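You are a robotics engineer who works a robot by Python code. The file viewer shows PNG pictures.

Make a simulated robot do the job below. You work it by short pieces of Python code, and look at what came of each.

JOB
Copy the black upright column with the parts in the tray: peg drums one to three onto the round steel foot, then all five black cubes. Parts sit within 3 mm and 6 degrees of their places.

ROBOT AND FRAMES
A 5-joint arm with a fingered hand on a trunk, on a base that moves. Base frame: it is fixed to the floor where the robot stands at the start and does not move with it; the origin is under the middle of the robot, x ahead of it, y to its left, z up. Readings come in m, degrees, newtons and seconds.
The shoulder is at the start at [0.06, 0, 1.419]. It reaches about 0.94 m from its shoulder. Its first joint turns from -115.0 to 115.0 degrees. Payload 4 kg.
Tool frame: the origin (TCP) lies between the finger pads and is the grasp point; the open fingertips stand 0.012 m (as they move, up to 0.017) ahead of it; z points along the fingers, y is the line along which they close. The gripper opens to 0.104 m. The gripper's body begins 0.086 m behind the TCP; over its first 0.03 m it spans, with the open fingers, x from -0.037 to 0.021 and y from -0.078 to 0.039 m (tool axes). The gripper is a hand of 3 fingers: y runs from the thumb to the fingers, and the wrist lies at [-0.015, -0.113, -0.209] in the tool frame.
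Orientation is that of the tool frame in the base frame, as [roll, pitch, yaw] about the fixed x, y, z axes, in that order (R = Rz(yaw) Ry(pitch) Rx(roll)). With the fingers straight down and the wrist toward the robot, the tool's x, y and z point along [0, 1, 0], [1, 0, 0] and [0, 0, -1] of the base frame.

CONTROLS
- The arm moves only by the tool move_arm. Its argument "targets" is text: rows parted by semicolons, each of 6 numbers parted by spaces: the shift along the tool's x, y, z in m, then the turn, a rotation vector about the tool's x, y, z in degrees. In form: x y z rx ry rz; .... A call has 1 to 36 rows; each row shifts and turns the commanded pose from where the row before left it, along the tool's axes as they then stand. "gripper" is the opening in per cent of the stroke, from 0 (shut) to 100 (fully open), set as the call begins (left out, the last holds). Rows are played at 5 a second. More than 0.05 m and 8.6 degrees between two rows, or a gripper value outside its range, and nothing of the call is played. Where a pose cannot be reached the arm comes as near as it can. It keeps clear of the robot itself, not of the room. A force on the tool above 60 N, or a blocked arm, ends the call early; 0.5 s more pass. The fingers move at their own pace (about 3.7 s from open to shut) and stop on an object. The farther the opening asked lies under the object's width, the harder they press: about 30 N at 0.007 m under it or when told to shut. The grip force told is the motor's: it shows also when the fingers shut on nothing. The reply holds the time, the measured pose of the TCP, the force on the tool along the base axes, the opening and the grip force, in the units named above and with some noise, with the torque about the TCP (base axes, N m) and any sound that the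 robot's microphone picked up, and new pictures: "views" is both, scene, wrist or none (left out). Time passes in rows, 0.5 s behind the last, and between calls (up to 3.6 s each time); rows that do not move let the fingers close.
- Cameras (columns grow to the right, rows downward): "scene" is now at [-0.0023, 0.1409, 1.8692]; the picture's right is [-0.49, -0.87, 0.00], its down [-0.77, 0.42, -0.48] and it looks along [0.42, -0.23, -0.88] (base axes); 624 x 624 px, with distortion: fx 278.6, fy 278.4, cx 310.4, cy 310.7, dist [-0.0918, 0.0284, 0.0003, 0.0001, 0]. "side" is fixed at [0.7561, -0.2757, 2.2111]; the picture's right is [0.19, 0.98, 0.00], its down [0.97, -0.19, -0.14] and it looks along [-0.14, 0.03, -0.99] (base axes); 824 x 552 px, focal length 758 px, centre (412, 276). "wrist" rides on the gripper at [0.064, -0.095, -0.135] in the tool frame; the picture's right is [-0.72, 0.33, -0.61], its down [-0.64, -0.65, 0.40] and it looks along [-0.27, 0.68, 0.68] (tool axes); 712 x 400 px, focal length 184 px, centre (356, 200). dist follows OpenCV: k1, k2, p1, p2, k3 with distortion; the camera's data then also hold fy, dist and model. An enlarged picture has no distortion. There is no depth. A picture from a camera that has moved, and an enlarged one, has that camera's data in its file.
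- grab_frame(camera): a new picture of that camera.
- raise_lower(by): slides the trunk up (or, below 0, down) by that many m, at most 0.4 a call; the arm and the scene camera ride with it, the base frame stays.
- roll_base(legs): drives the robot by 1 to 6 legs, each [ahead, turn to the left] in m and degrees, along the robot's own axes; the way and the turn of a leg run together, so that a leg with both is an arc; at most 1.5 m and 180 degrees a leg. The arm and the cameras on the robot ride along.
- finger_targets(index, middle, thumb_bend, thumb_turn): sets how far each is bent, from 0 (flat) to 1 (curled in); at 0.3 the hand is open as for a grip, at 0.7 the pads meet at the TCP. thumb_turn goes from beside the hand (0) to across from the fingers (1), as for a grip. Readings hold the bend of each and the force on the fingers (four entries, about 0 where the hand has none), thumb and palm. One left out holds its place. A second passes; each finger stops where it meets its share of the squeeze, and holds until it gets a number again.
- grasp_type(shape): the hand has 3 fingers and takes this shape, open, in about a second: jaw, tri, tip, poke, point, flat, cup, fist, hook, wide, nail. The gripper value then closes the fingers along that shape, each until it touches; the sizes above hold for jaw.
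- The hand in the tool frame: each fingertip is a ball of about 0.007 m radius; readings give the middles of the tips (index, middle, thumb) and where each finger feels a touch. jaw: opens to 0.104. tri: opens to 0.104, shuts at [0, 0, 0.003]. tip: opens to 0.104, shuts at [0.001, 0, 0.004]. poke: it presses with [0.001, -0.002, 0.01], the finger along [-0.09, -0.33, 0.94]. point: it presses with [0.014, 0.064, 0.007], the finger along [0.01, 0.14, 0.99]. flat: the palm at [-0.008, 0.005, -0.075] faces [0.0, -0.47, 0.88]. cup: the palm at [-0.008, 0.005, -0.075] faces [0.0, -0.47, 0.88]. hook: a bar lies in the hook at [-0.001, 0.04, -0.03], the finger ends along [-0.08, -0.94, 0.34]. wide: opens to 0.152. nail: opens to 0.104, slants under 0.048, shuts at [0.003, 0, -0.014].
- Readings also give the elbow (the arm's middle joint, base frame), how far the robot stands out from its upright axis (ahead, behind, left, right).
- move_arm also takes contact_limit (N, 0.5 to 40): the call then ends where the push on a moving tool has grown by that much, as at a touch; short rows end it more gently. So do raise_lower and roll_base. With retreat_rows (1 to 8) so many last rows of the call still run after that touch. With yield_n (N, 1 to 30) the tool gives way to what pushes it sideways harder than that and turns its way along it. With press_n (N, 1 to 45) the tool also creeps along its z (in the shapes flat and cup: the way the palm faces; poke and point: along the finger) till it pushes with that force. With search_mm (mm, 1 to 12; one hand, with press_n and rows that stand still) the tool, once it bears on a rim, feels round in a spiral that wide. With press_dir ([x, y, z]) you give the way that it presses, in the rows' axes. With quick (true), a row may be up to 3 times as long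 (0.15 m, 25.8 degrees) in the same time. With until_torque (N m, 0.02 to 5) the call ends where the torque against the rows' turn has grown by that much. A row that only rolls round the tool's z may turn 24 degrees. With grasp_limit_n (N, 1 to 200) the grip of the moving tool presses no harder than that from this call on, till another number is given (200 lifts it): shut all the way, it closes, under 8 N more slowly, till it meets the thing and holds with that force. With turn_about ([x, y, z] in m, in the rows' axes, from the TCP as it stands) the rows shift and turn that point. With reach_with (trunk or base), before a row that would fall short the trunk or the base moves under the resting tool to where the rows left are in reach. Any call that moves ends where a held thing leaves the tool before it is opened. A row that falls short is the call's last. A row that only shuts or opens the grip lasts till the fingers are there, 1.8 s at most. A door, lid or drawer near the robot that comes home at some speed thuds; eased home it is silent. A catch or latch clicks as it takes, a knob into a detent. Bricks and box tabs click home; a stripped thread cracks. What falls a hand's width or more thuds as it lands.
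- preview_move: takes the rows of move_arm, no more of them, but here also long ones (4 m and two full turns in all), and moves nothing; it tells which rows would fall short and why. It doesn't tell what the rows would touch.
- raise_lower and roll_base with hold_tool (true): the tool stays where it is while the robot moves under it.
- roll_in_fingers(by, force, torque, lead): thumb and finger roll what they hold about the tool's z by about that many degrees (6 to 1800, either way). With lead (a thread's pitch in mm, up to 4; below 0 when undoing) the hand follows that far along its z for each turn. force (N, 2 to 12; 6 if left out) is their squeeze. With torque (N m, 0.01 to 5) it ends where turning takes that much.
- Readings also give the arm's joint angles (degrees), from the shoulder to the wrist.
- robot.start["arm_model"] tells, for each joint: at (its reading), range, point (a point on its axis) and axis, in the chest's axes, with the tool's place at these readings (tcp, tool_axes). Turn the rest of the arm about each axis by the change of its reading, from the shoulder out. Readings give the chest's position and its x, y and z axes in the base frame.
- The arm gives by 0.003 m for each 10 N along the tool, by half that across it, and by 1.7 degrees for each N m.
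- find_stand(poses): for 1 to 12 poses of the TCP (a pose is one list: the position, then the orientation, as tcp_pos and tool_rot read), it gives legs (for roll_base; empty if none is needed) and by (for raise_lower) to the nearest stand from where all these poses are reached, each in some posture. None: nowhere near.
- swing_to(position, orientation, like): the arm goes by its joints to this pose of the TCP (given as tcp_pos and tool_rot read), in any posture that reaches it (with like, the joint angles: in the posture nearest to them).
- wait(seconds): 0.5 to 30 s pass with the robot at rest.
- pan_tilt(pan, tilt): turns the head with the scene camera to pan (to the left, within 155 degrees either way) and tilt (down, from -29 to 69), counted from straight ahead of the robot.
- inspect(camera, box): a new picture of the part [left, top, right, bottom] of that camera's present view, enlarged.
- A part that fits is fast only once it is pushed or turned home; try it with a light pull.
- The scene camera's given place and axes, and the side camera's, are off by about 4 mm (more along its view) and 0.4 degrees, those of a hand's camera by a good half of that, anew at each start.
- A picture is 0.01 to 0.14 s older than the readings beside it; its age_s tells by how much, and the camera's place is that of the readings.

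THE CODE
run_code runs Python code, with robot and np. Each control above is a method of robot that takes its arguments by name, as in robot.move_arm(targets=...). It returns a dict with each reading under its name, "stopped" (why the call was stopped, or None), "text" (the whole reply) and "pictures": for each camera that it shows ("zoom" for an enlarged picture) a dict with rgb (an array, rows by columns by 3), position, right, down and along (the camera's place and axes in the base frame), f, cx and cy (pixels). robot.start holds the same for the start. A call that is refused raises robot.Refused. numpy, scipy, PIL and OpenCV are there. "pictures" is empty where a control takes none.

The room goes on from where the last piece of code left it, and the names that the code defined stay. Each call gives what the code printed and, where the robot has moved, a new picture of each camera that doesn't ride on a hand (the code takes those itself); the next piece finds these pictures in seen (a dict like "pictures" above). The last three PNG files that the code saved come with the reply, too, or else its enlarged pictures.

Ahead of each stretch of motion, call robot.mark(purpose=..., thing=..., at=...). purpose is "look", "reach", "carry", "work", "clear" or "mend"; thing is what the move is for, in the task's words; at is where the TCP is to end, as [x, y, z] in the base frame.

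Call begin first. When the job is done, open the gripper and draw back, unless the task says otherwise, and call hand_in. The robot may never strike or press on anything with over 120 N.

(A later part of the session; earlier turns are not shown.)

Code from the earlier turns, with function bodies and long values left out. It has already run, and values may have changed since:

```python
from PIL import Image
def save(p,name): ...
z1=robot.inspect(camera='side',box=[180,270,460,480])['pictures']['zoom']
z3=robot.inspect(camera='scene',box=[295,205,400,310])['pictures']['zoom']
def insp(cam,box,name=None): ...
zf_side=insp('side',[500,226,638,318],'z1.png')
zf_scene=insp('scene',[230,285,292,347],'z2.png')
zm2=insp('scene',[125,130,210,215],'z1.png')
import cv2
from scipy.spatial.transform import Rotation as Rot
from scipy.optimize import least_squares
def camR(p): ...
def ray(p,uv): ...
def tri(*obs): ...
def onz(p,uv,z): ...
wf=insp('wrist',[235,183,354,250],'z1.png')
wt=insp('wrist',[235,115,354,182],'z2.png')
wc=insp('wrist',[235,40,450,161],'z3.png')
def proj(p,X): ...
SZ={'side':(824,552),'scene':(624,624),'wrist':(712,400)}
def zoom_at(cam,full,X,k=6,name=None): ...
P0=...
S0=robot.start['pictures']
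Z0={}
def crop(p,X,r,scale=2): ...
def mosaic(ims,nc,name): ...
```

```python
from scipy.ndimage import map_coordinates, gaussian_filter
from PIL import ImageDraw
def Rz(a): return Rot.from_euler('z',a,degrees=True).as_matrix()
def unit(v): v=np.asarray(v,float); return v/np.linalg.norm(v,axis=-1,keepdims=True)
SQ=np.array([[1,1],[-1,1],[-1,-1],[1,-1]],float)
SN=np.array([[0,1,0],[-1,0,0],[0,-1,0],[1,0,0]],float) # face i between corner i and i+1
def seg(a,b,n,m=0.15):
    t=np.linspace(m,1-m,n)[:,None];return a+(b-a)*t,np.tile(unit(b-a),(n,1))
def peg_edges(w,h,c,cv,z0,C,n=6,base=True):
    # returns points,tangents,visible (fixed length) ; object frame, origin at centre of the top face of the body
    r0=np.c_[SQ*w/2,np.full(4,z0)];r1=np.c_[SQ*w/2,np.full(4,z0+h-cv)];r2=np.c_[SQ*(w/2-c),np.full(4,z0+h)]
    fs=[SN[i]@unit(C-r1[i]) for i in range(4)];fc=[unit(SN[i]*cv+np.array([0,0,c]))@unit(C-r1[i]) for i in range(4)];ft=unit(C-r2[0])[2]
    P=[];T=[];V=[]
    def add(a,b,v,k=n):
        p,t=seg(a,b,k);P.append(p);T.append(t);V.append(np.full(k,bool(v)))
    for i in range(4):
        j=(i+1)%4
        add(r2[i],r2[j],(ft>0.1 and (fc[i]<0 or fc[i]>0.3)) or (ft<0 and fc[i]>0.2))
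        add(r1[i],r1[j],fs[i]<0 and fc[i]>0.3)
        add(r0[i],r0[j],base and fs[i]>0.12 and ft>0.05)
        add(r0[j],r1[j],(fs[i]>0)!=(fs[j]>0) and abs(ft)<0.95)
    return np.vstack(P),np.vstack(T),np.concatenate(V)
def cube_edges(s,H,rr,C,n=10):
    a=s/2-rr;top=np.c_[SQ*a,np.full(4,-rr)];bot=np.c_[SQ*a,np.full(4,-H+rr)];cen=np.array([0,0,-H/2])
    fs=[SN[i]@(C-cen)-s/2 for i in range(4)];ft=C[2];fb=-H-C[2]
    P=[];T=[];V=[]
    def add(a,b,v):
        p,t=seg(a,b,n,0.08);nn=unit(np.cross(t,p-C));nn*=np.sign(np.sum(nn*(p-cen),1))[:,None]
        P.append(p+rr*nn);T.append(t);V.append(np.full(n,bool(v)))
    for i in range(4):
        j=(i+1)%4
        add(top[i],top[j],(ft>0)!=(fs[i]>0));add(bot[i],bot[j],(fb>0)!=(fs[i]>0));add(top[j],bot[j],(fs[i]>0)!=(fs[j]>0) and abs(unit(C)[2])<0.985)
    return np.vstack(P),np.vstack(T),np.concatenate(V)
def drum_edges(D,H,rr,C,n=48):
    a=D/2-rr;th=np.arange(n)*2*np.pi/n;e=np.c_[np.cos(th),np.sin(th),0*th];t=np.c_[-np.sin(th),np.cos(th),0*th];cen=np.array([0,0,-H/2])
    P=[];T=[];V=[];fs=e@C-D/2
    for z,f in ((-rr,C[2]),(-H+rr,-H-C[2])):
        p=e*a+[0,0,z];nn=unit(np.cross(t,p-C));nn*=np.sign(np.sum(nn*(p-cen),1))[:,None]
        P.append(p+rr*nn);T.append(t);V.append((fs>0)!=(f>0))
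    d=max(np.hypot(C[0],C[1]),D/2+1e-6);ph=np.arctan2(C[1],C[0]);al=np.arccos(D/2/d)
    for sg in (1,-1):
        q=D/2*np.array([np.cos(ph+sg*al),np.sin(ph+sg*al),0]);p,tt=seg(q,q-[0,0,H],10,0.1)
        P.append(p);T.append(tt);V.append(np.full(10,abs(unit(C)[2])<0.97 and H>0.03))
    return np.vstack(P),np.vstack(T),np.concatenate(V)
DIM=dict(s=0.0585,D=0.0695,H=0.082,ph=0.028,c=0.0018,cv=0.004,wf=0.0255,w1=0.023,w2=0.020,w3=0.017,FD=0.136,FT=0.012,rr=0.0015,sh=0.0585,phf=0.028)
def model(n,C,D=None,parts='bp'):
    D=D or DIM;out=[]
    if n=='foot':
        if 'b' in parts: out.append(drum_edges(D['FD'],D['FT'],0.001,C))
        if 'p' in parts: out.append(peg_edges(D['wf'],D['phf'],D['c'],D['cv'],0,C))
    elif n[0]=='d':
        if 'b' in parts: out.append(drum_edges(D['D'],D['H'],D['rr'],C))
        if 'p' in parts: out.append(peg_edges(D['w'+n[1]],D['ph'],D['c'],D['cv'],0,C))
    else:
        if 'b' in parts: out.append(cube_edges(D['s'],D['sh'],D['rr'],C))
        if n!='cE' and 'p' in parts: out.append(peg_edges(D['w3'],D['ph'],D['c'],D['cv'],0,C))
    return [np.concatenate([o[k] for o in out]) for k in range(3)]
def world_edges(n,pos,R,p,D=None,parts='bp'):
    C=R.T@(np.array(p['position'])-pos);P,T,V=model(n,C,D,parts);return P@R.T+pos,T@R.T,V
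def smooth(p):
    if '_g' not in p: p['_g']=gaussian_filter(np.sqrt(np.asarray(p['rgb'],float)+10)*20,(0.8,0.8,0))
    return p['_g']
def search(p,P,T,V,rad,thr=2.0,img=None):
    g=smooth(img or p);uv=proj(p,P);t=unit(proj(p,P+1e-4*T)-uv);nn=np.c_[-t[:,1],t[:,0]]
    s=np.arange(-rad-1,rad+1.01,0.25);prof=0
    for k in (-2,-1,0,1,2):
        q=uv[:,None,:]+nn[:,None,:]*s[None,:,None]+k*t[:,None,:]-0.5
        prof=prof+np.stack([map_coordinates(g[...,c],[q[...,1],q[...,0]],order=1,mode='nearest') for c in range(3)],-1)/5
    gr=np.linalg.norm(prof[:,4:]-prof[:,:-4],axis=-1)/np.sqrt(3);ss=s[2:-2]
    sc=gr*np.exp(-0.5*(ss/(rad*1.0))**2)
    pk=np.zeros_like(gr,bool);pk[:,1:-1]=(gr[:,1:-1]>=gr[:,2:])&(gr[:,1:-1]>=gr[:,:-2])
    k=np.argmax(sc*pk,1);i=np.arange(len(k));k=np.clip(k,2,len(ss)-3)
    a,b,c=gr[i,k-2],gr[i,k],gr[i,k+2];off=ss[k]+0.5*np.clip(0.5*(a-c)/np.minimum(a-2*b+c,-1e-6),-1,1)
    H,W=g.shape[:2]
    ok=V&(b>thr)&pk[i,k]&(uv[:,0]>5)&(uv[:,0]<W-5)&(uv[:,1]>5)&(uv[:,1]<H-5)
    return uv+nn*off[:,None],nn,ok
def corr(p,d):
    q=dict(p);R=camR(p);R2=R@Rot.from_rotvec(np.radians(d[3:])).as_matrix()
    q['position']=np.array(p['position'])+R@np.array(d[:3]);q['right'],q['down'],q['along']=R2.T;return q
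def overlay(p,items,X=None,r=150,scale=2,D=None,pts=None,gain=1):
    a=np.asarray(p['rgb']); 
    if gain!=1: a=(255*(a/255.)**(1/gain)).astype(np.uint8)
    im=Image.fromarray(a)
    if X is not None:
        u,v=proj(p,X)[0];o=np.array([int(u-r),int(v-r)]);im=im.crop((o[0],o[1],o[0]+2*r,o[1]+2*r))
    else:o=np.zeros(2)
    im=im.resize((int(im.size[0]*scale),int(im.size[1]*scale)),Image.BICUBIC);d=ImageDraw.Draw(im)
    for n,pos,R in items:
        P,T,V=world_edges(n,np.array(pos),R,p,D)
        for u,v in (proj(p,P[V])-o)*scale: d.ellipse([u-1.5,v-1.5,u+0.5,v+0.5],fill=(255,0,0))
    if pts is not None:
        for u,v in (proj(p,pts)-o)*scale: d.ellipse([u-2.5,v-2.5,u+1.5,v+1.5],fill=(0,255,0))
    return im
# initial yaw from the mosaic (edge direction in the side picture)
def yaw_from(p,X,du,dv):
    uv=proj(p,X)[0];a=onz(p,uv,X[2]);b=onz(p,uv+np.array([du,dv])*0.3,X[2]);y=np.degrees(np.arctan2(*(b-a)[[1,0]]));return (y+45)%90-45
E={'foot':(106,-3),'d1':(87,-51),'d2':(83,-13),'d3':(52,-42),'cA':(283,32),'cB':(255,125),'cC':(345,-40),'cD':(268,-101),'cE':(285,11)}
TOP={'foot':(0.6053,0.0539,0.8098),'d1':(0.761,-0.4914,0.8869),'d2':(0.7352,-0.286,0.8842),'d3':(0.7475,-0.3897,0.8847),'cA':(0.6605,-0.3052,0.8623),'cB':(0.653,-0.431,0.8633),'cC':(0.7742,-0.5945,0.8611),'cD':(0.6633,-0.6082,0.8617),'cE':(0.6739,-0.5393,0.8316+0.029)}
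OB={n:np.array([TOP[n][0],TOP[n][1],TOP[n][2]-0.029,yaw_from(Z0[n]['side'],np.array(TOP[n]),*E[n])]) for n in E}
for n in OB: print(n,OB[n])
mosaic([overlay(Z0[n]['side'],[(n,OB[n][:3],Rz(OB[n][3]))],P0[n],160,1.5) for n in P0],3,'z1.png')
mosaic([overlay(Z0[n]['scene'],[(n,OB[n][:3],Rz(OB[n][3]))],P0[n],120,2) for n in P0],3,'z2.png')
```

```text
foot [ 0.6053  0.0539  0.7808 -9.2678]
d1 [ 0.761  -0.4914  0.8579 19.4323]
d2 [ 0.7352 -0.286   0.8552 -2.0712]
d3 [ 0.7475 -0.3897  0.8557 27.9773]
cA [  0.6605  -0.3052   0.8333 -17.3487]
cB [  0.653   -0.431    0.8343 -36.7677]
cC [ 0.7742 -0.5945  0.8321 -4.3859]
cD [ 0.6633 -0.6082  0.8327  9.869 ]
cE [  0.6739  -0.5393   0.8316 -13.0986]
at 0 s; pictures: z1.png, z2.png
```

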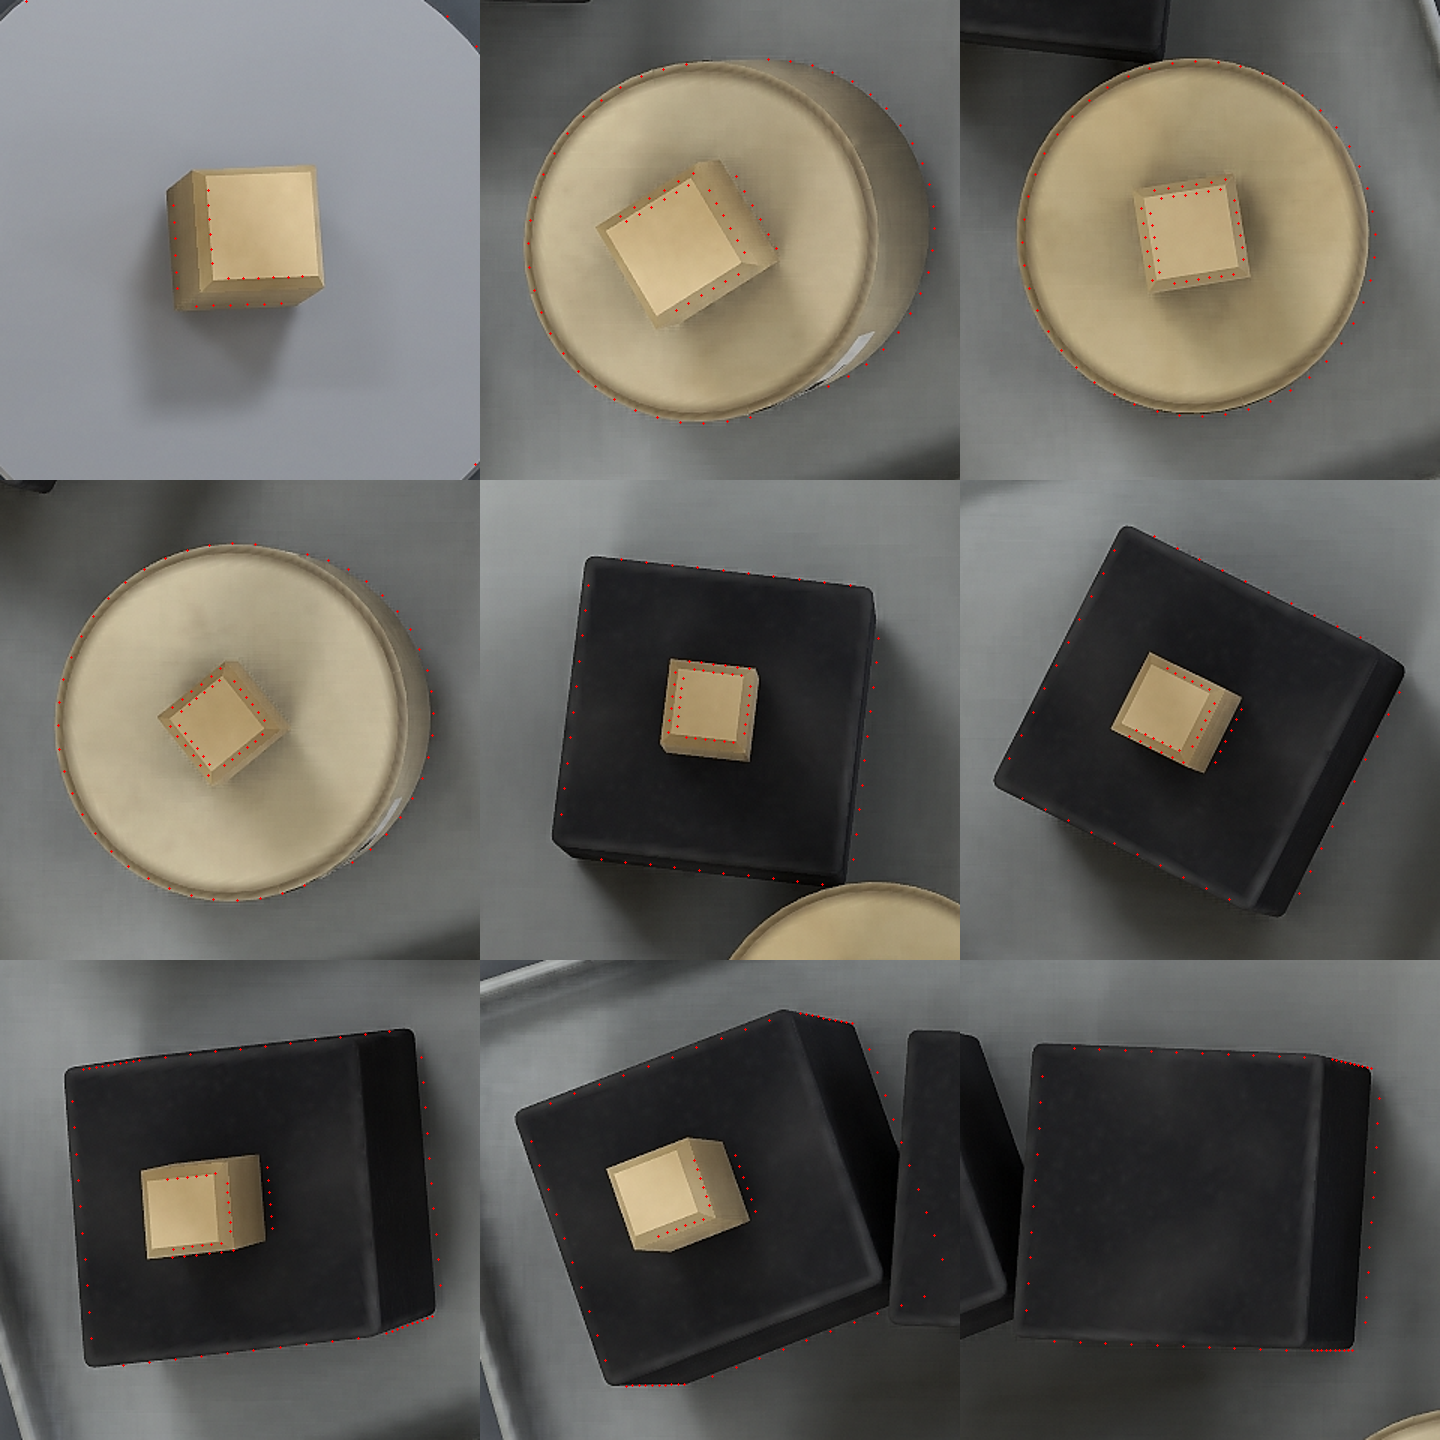

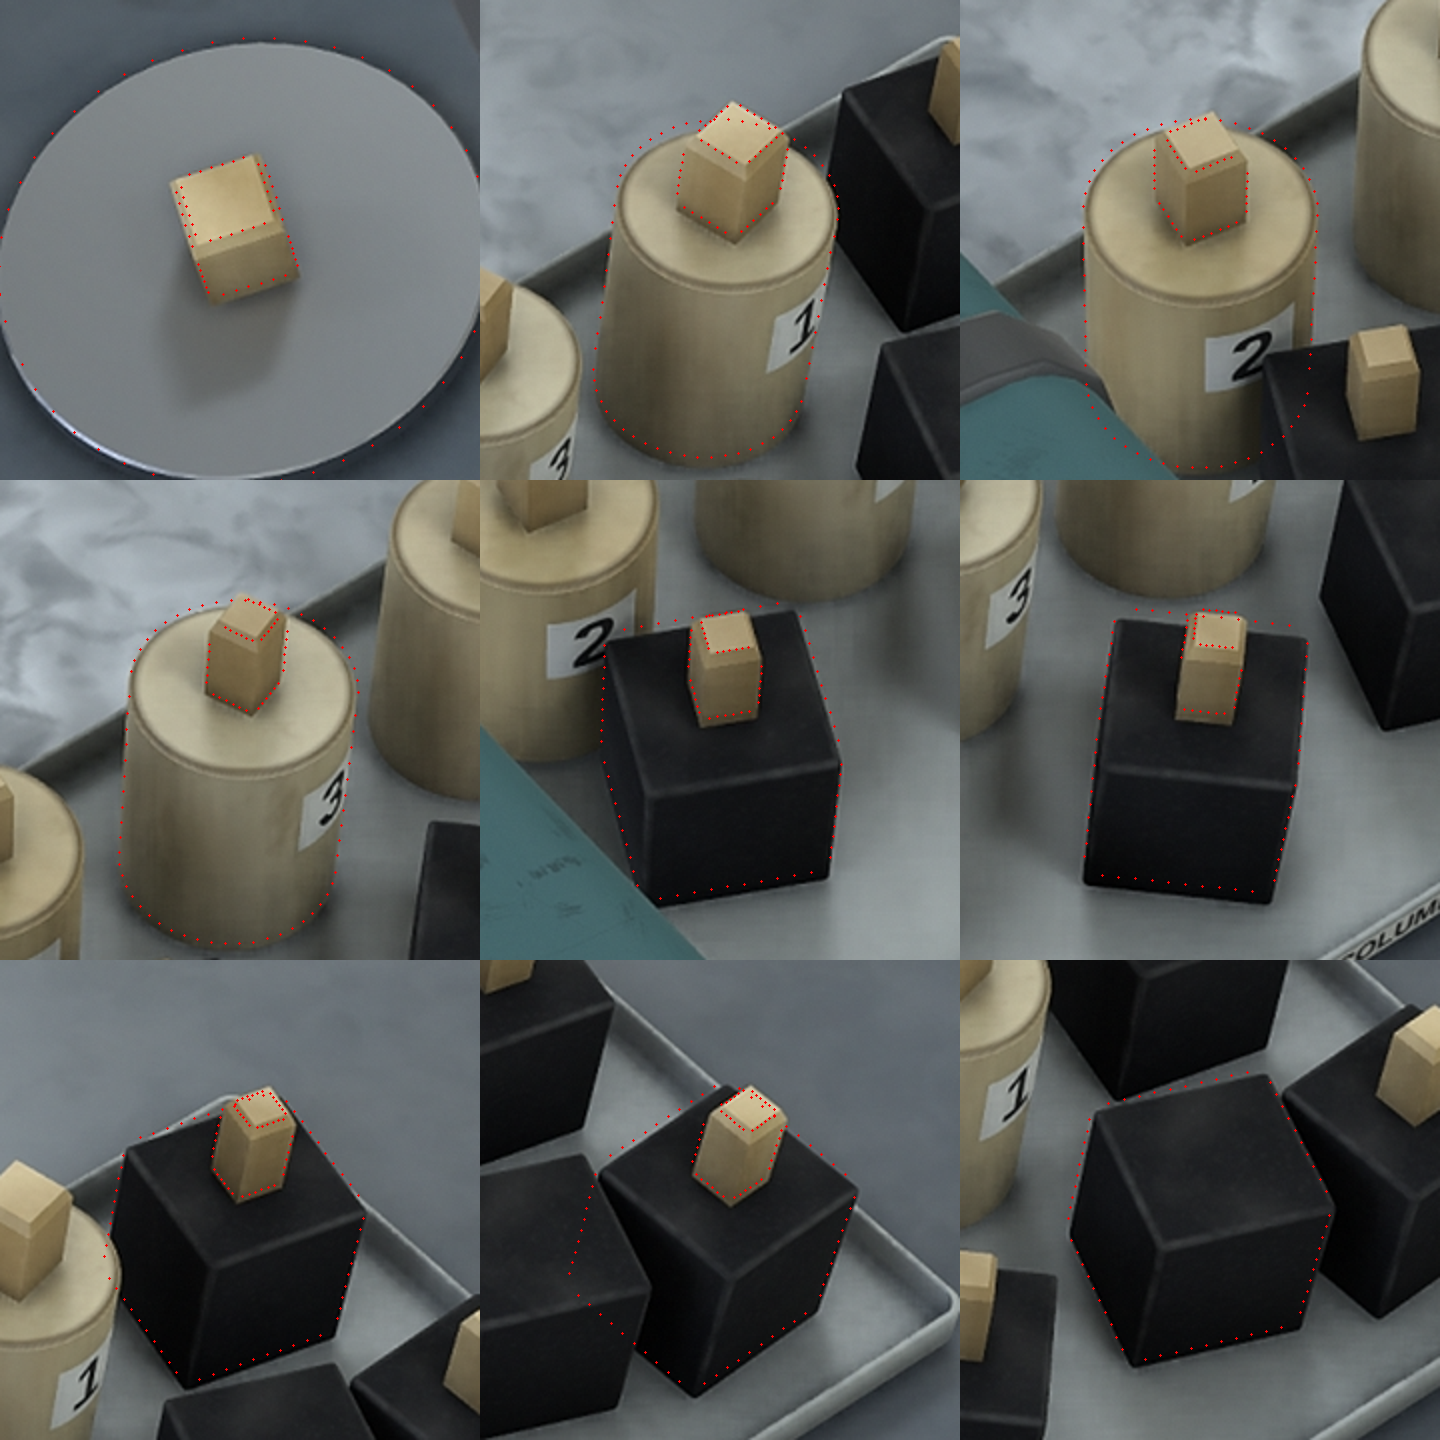

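```python
def peg_edges(w,h,c,cv,z0,C,n=6,base=True):
    r0=np.c_[SQ*w/2,np.full(4,z0)];r1=np.c_[SQ*w/2,np.full(4,z0+h-cv)];r2=np.c_[SQ*(w/2-c),np.full(4,z0+h)]
    fs=[SN[i]@unit(C-r1[i]) for i in range(4)];fc=[unit(SN[i]*cv+np.array([0,0,c]))@unit(C-r1[i]) for i in range(4)];ft=unit(C-r2[0])[2]
    P=[];T=[];V=[]
    def add(a,b,v,k=n):
        p,t=seg(a,b,k);P.append(p);T.append(t);V.append(np.full(k,bool(v)))
    for i in range(4):
        j=(i+1)%4
        add(r2[i],r2[j],(ft>0.1 and (fc[i]<0 or fc[i]>0.36)) or (ft<0 and fc[i]>0.2))
        add(r1[i],r1[j],fs[i]<0 and fc[i]>0.0)
        add(r0[i],r0[j],base and fs[i]>0.0 and ft>0.05)
        add(r0[j],r1[j],(fs[i]>0)!=(fs[j]>0) and abs(ft)<0.95)
    return np.vstack(P),np.vstack(T),np.concatenate(V)
def fit_single(n,pos,R,p,rads=(8,5,3,2.5),free='shift',D=None,parts='bp',mask=None):
    # align in one picture by a shift across the view; returns the matches
    pos=np.array(pos,float);Rc=camR(p)
    for rad in rads:
        P,T,V=world_edges(n,pos,R,p,D,parts)
        if mask is not None: V=V&mask(P)
        q,nn,ok=search(p,P,T,V,rad)
        f=lambda x:np.sum((proj(p,P[ok]+Rc[:,:2]@x*1e-3)-q[ok])*nn[ok],1)
        r=least_squares(f,[0,0],loss='cauchy',f_scale=max(rad/4,0.7));pos=pos+Rc[:,:2]@r.x*1e-3
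    return pos,(q,nn,ok)
wf['cam']='wrist';wt['cam']='wrist';zf_scene['cam']='scene'
Z0['foot']['wrist']=wf;Z0['foot']['scene']=zf_scene
# tag corners (outer white square)
tagX=tri((S0['side'],(698,465)),(S0['scene'],(200,271)))[0];print(tagX)
ts=zoom_at('side',S0['side'],tagX,4);tc=zoom_at('scene',S0['scene'],tagX,8)
tg=np.array([onz(S0['side'],uv,tagX[2]) for uv in [(644,437),(723,410),(754,492),(675,520)]])
tagc=tg.mean(0);tagyaw=np.degrees(np.arctan2(*(tg[1]-tg[0])[[1,0]]));tags=np.linalg.norm(tg[1]-tg[0]);print(tagc,tagyaw,tags,np.linalg.norm(tg[2]-tg[1]))
_model0=model
def model(n,C,D=None,parts='bp'):
    D=D or DIM
    if n=='tag':
        P=[];T=[]
        r=np.c_[SQ*D['tag']/2,np.zeros(4)]
        for i in range(4):
            p,t=seg(r[i],r[(i+1)%4],10,0.08);P.append(p);T.append(t)
        return np.vstack(P),np.vstack(T),np.ones(40,bool)
    return _model0(n,C,D,parts)
DIM['tag']=tags;OB['tag']=np.r_[tagc,tagyaw];Z0['tag']={'side':ts,'scene':tc,'wrist':wt}
M={}
for n in Z0:
    for c,p in Z0[n].items():
        pos,m=fit_single(n,OB[n][:3],Rz(OB[n][3]),p,rads=(14,8,5,3) if c=='wrist' else (8,5,3,3));M[n,c]=m;print(n,c,(pos-OB[n][:3])*1000,m[2].sum())
names=list(Z0);dk=['s','D','H','ph','c','cv','wf','w1','w2','w3','FD','FT','sh','phf','tag']
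def unpack(x):
    CC={'side':np.r_[x[0:3]*1e-3,x[3:6]],'scene':np.r_[x[6:9]*1e-3,x[9:12]],'wrist':np.r_[x[12:15]*1e-3,x[15:18]]}
    D=dict(DIM);D.update({k:v*1e-3 for k,v in zip(dk,x[18:18+len(dk)])});i=18+len(dk);zt,ztr=x[i:i+2]*1e-3;i+=2;O={}
    for n in names:
        z=zt+0.0003 if n=='tag' else zt+D['FT'] if n=='foot' else ztr+(D['H'] if n[0]=='d' else D['sh'])
        O[n]=np.array([x[i]*1e-3,x[i+1]*1e-3,z,x[i+2]]);i+=3
    return CC,D,O,zt,ztr
x=np.r_[np.zeros(18),[DIM[k]*1e3 for k in dk],768,772,np.concatenate([[OB[n][0]*1e3,OB[n][1]*1e3,OB[n][3]] for n in names])]
sig=np.array([2.5,2.5,5,.25,.25,.25]*2+[1.5,1.5,2.5,.17,.17,.17])
def res(x):
    CC,D,O,zt,ztr=unpack(x);out=[]
    for (n,c),(q,nn,ok) in M.items():
        p=corr(Z0[n][c],CC[c]);P,T,V=world_edges(n,O[n][:3],Rz(O[n][3]),p,D);r=np.sum((proj(p,P[ok])-q[ok])*nn[ok],1)
        out.append(np.sign(r)*np.sqrt(np.log1p((r/0.7)**2))*0.7)
    return np.r_[np.concatenate(out),x[:18]/sig]
import time;t0=time.time()
for it in range(2):
    r=least_squares(res,x,max_nfev=8);x=r.x;CC,D,O,zt,ztr=unpack(x)
    for (n,c) in M:
        p=corr(Z0[n][c],CC[c]);M[n,c]=search(p,*world_edges(n,O[n][:3],Rz(O[n][3]),p,D),2.5)
    print(time.time()-t0,np.sqrt(np.mean(r.fun**2)))
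print(CC);print({k:round(v*1e3,2) for k,v in D.items()},zt,ztr)
for n in O: print(n,O[n])
```

```text
[1.0048 0.219  0.7583]
[1.0047 0.2227 0.7583] 97.37581877566292 0.15931274432357667 0.15806083389334913
foot side [ 0.2823 -0.4166 -0.0504] 83
foot scene [ 0.0233  0.5735 -0.1427] 78
foot wrist [ 0.106   2.0422 -1.4728] 77
d1 side [-0.6405 -1.0446  0.0611] 80
d1 scene [-2.3265  1.7123 -1.5831] 107
d2 side [-1.0439 -1.142   0.1147] 96
d2 scene [-1.1236  0.5917 -0.7014] 89
d3 side [-0.1155 -0.8816 -0.0075] 90
d3 scene [-0.8526  1.4116 -0.7906] 103
cA side [-0.4932 -1.3125  0.0335] 82
cA scene [-1.8064  1.3918 -1.2459] 97
cB side [-0.5062 -1.0989  0.041 ] 82
cB scene [-2.4007  1.7536 -1.63  ] 94
cC side [-0.5236 -1.4366  0.0344] 94
cC scene [-1.3518  0.7331 -0.8496] 102
cD side [-0.8674 -1.8468  0.0712] 86
cD scene [-1.4742  0.614  -0.8767] 91
cE side [-1.1705 -2.0558  0.1078] 60
cE scene [-1.5352 -0.1726 -0.695 ] 59
tag side [ 1.5947 -0.3256 -0.2306] 40
tag scene [ 3.3799 -2.1075  2.1978] 40
tag wrist [ 2.3131 -1.7105  9.0804] 40
6.715524196624756 0.4882077945084316
14.51047945022583 0.35410935120350834
{'side': array([0.0011, 0.0019, 0.0014, 0.0447, 0.0484, 0.0912]), 'scene': array([ 0.0019,  0.0018, -0.0001,  0.0573, -0.1425,  0.1931]), 'wrist': array([ 0.0003, -0.0004, -0.0002, -0.1715, -0.1175, -0.0321])}
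{'s': np.float64(58.93), 'D': np.float64(69.49), 'H': np.float64(83.82), 'ph': np.float64(32.02), 'c': np.float64(1.97), 'cv': np.float64(3.35), 'wf': np.float64(25.85), 'w1': np.float64(22.81), 'w2': np.float64(19.86), 'w3': np.float64(16.91), 'FD': np.float64(137.1), 'FT': np.float64(11.08), 'rr': 1.5, 'sh': np.float64(59.11), 'phf': np.float64(31.16), 'tag': np.float64(158.84)} 0.765328080057669 0.7689515163501219
foot [ 0.6068  0.0556  0.7764 -8.2938]
d1 [ 0.761  -0.4913  0.8528 21.1491]
d2 [ 0.7352 -0.2853  0.8528 -1.837 ]
d3 [ 0.7481 -0.3888  0.8528 28.1961]
cA [  0.6609  -0.3046   0.8281 -17.6336]
cB [  0.6529  -0.4306   0.8281 -37.0262]
cC [ 0.7741 -0.5947  0.8281 -4.8481]
cD [ 0.6628 -0.6086  0.8281 10.0775]
cE [  0.6732  -0.5399   0.8281 -13.4267]
tag [ 1.0064  0.2208  0.7656 97.4791]
at 0 s; pictures: 034_zoom.png, 035_zoom.png
```

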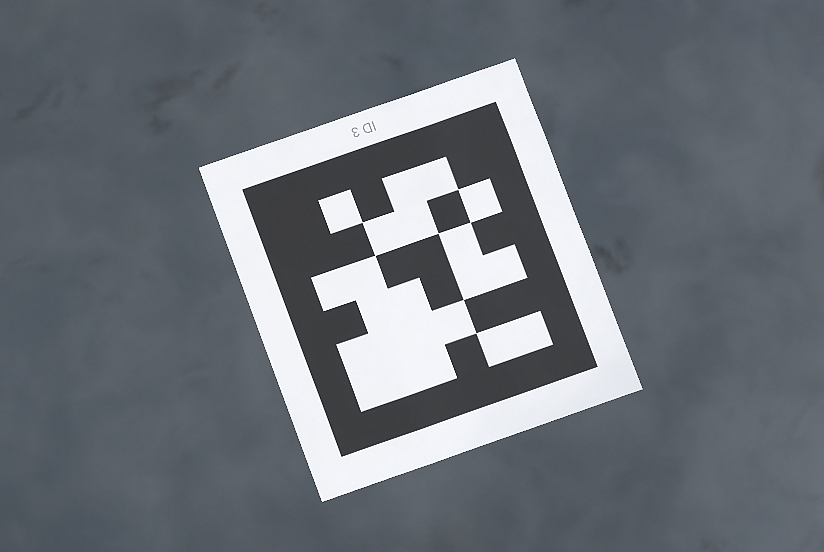

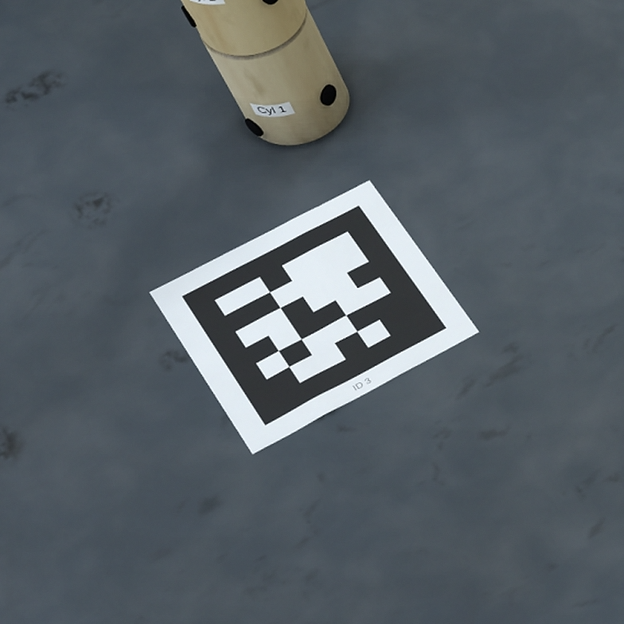

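```python
for it in range(2):
    r=least_squares(res,x,max_nfev=8);x=r.x;CC,D,O,zt,ztr=unpack(x)
    for (n,c) in M:
        p=corr(Z0[n][c],CC[c]);M[n,c]=search(p,*world_edges(n,O[n][:3],Rz(O[n][3]),p,D),2.0)
print(np.sqrt(np.mean(r.fun**2)));print(CC);print({k:round(float(v)*1e3,2) for k,v in D.items()},zt,ztr)
for n in O: print(n,O[n])
DIM.update(D);OB={n:O[n].copy() for n in O};x0_bundle=x.copy()
mosaic([overlay(corr(Z0[n]['side'],CC['side']),[(n,OB[n][:3],Rz(OB[n][3]))],P0[n],160,1.5) for n in P0],3,'z1.png')
mosaic([overlay(corr(Z0[n]['scene'],CC['scene']),[(n,OB[n][:3],Rz(OB[n][3]))],P0[n],120,2) for n in P0],3,'z2.png')
overlay(corr(wf,CC['wrist']),[('foot',OB['foot'][:3],Rz(OB['foot'][3]))]).save('z3.png')
sd=corr(S0['side'],CC['side']);sc=corr(S0['scene'],CC['scene'])
print('table edge',[onz(sd,uv,zt) for uv in [(87,353),(430,243),(742,142),(824,116)]])
print('table edge sc',[onz(sc,uv,zt) for uv in [(422,245),(27,503)]])
print('tray',[onz(sd,uv,zt+0.015) for uv in [(187,347),(407,276),(446,397),(222,470)]])
print('legs',[onz(sc,uv,0.02) for uv in [(380,312),(152,471)]])
print('base',[onz(sd,uv,0.15) for uv in [(356,95),(385,176),(450,204),(520,188)]])
print('bench/shelf',[onz(sc,uv,0.0) for uv in [(395,220),(562,382)]],onz(sc,(520,527),0.8))
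wcc=corr(wc,CC['wrist']);zm2c=corr(zm2,CC['scene'])
for a,b in [((93,119),(474,33)),((188,140),(500,45)),((248,82),(517,79))]: print(tri((zm2c,a),(wcc,b)))
```

```text
0.3054058438131771
{'side': array([0.0011, 0.002 , 0.0017, 0.0478, 0.0532, 0.0892]), 'scene': array([ 0.0018,  0.0016,  0.    ,  0.039 , -0.1457,  0.1921]), 'wrist': array([ 0.0003, -0.0004, -0.0005, -0.1881, -0.1301, -0.0282])}
{'s': 58.93, 'D': 69.5, 'H': 83.93, 'ph': 32.08, 'c': 1.98, 'cv': 3.93, 'wf': 25.89, 'w1': 22.87, 'w2': 19.89, 'w3': 16.95, 'FD': 137.23, 'FT': 11.06, 'rr': 1.5, 'sh': 59.1, 'phf': 31.29, 'tag': 158.85} 0.7650043086960018 0.7686372076659947
foot [ 0.6067  0.0557  0.7761 -8.2688]
d1 [ 0.761  -0.4912  0.8526 21.1627]
d2 [ 0.7351 -0.2852  0.8526 -1.8364]
d3 [ 0.7481 -0.3887  0.8526 28.2218]
cA [  0.6609  -0.3045   0.8277 -17.6293]
cB [  0.6529  -0.4305   0.8277 -37.0241]
cC [ 0.7741 -0.5946  0.8277 -4.8521]
cD [ 0.6628 -0.6085  0.8277 10.0631]
cE [  0.6732  -0.5398   0.8277 -13.4236]
tag [ 1.0064  0.2209  0.7653 97.4761]
table edge [array([ 0.5833, -0.8677,  0.765 ]), array([ 0.4994, -0.1882,  0.765 ]), array([0.4181, 0.4558, 0.765 ]), array([0.3972, 0.6289, 0.765 ])]
table edge sc [array([ 0.5898, -0.8657,  0.765 ]), array([0.3457, 1.0759, 0.765 ])]
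tray [array([ 0.6098, -0.6757,  0.78  ]), array([ 0.5564, -0.2445,  0.78  ]), array([ 0.7936, -0.2164,  0.78  ]), array([ 0.8449, -0.6463,  0.78  ])]
legs [array([ 0.624, -0.808,  0.02 ]), array([0.397 , 1.0118, 0.02  ])]
base [array([-0.0698, -0.2746,  0.15  ]), array([ 0.1785, -0.2378,  0.15  ]), array([ 0.2917, -0.0753,  0.15  ]), array([0.2842, 0.1255, 0.15  ])]
bench/shelf [array([ 1.3721, -1.5441,  0.    ]), array([-0.4729, -1.6309,  0.    ])] [-0.5112 -0.3454  0.8   ]
(array([1.1843, 0.2117, 1.3171]), [0.0003, 0.0003])
(array([1.1392, 0.1725, 1.3172]), [0.0002, 0.0002])
(array([1.1774, 0.1323, 1.3177]), [0.0008, 0.0008])
at 0 s; pictures: z1.png, z2.png, z3.png
```

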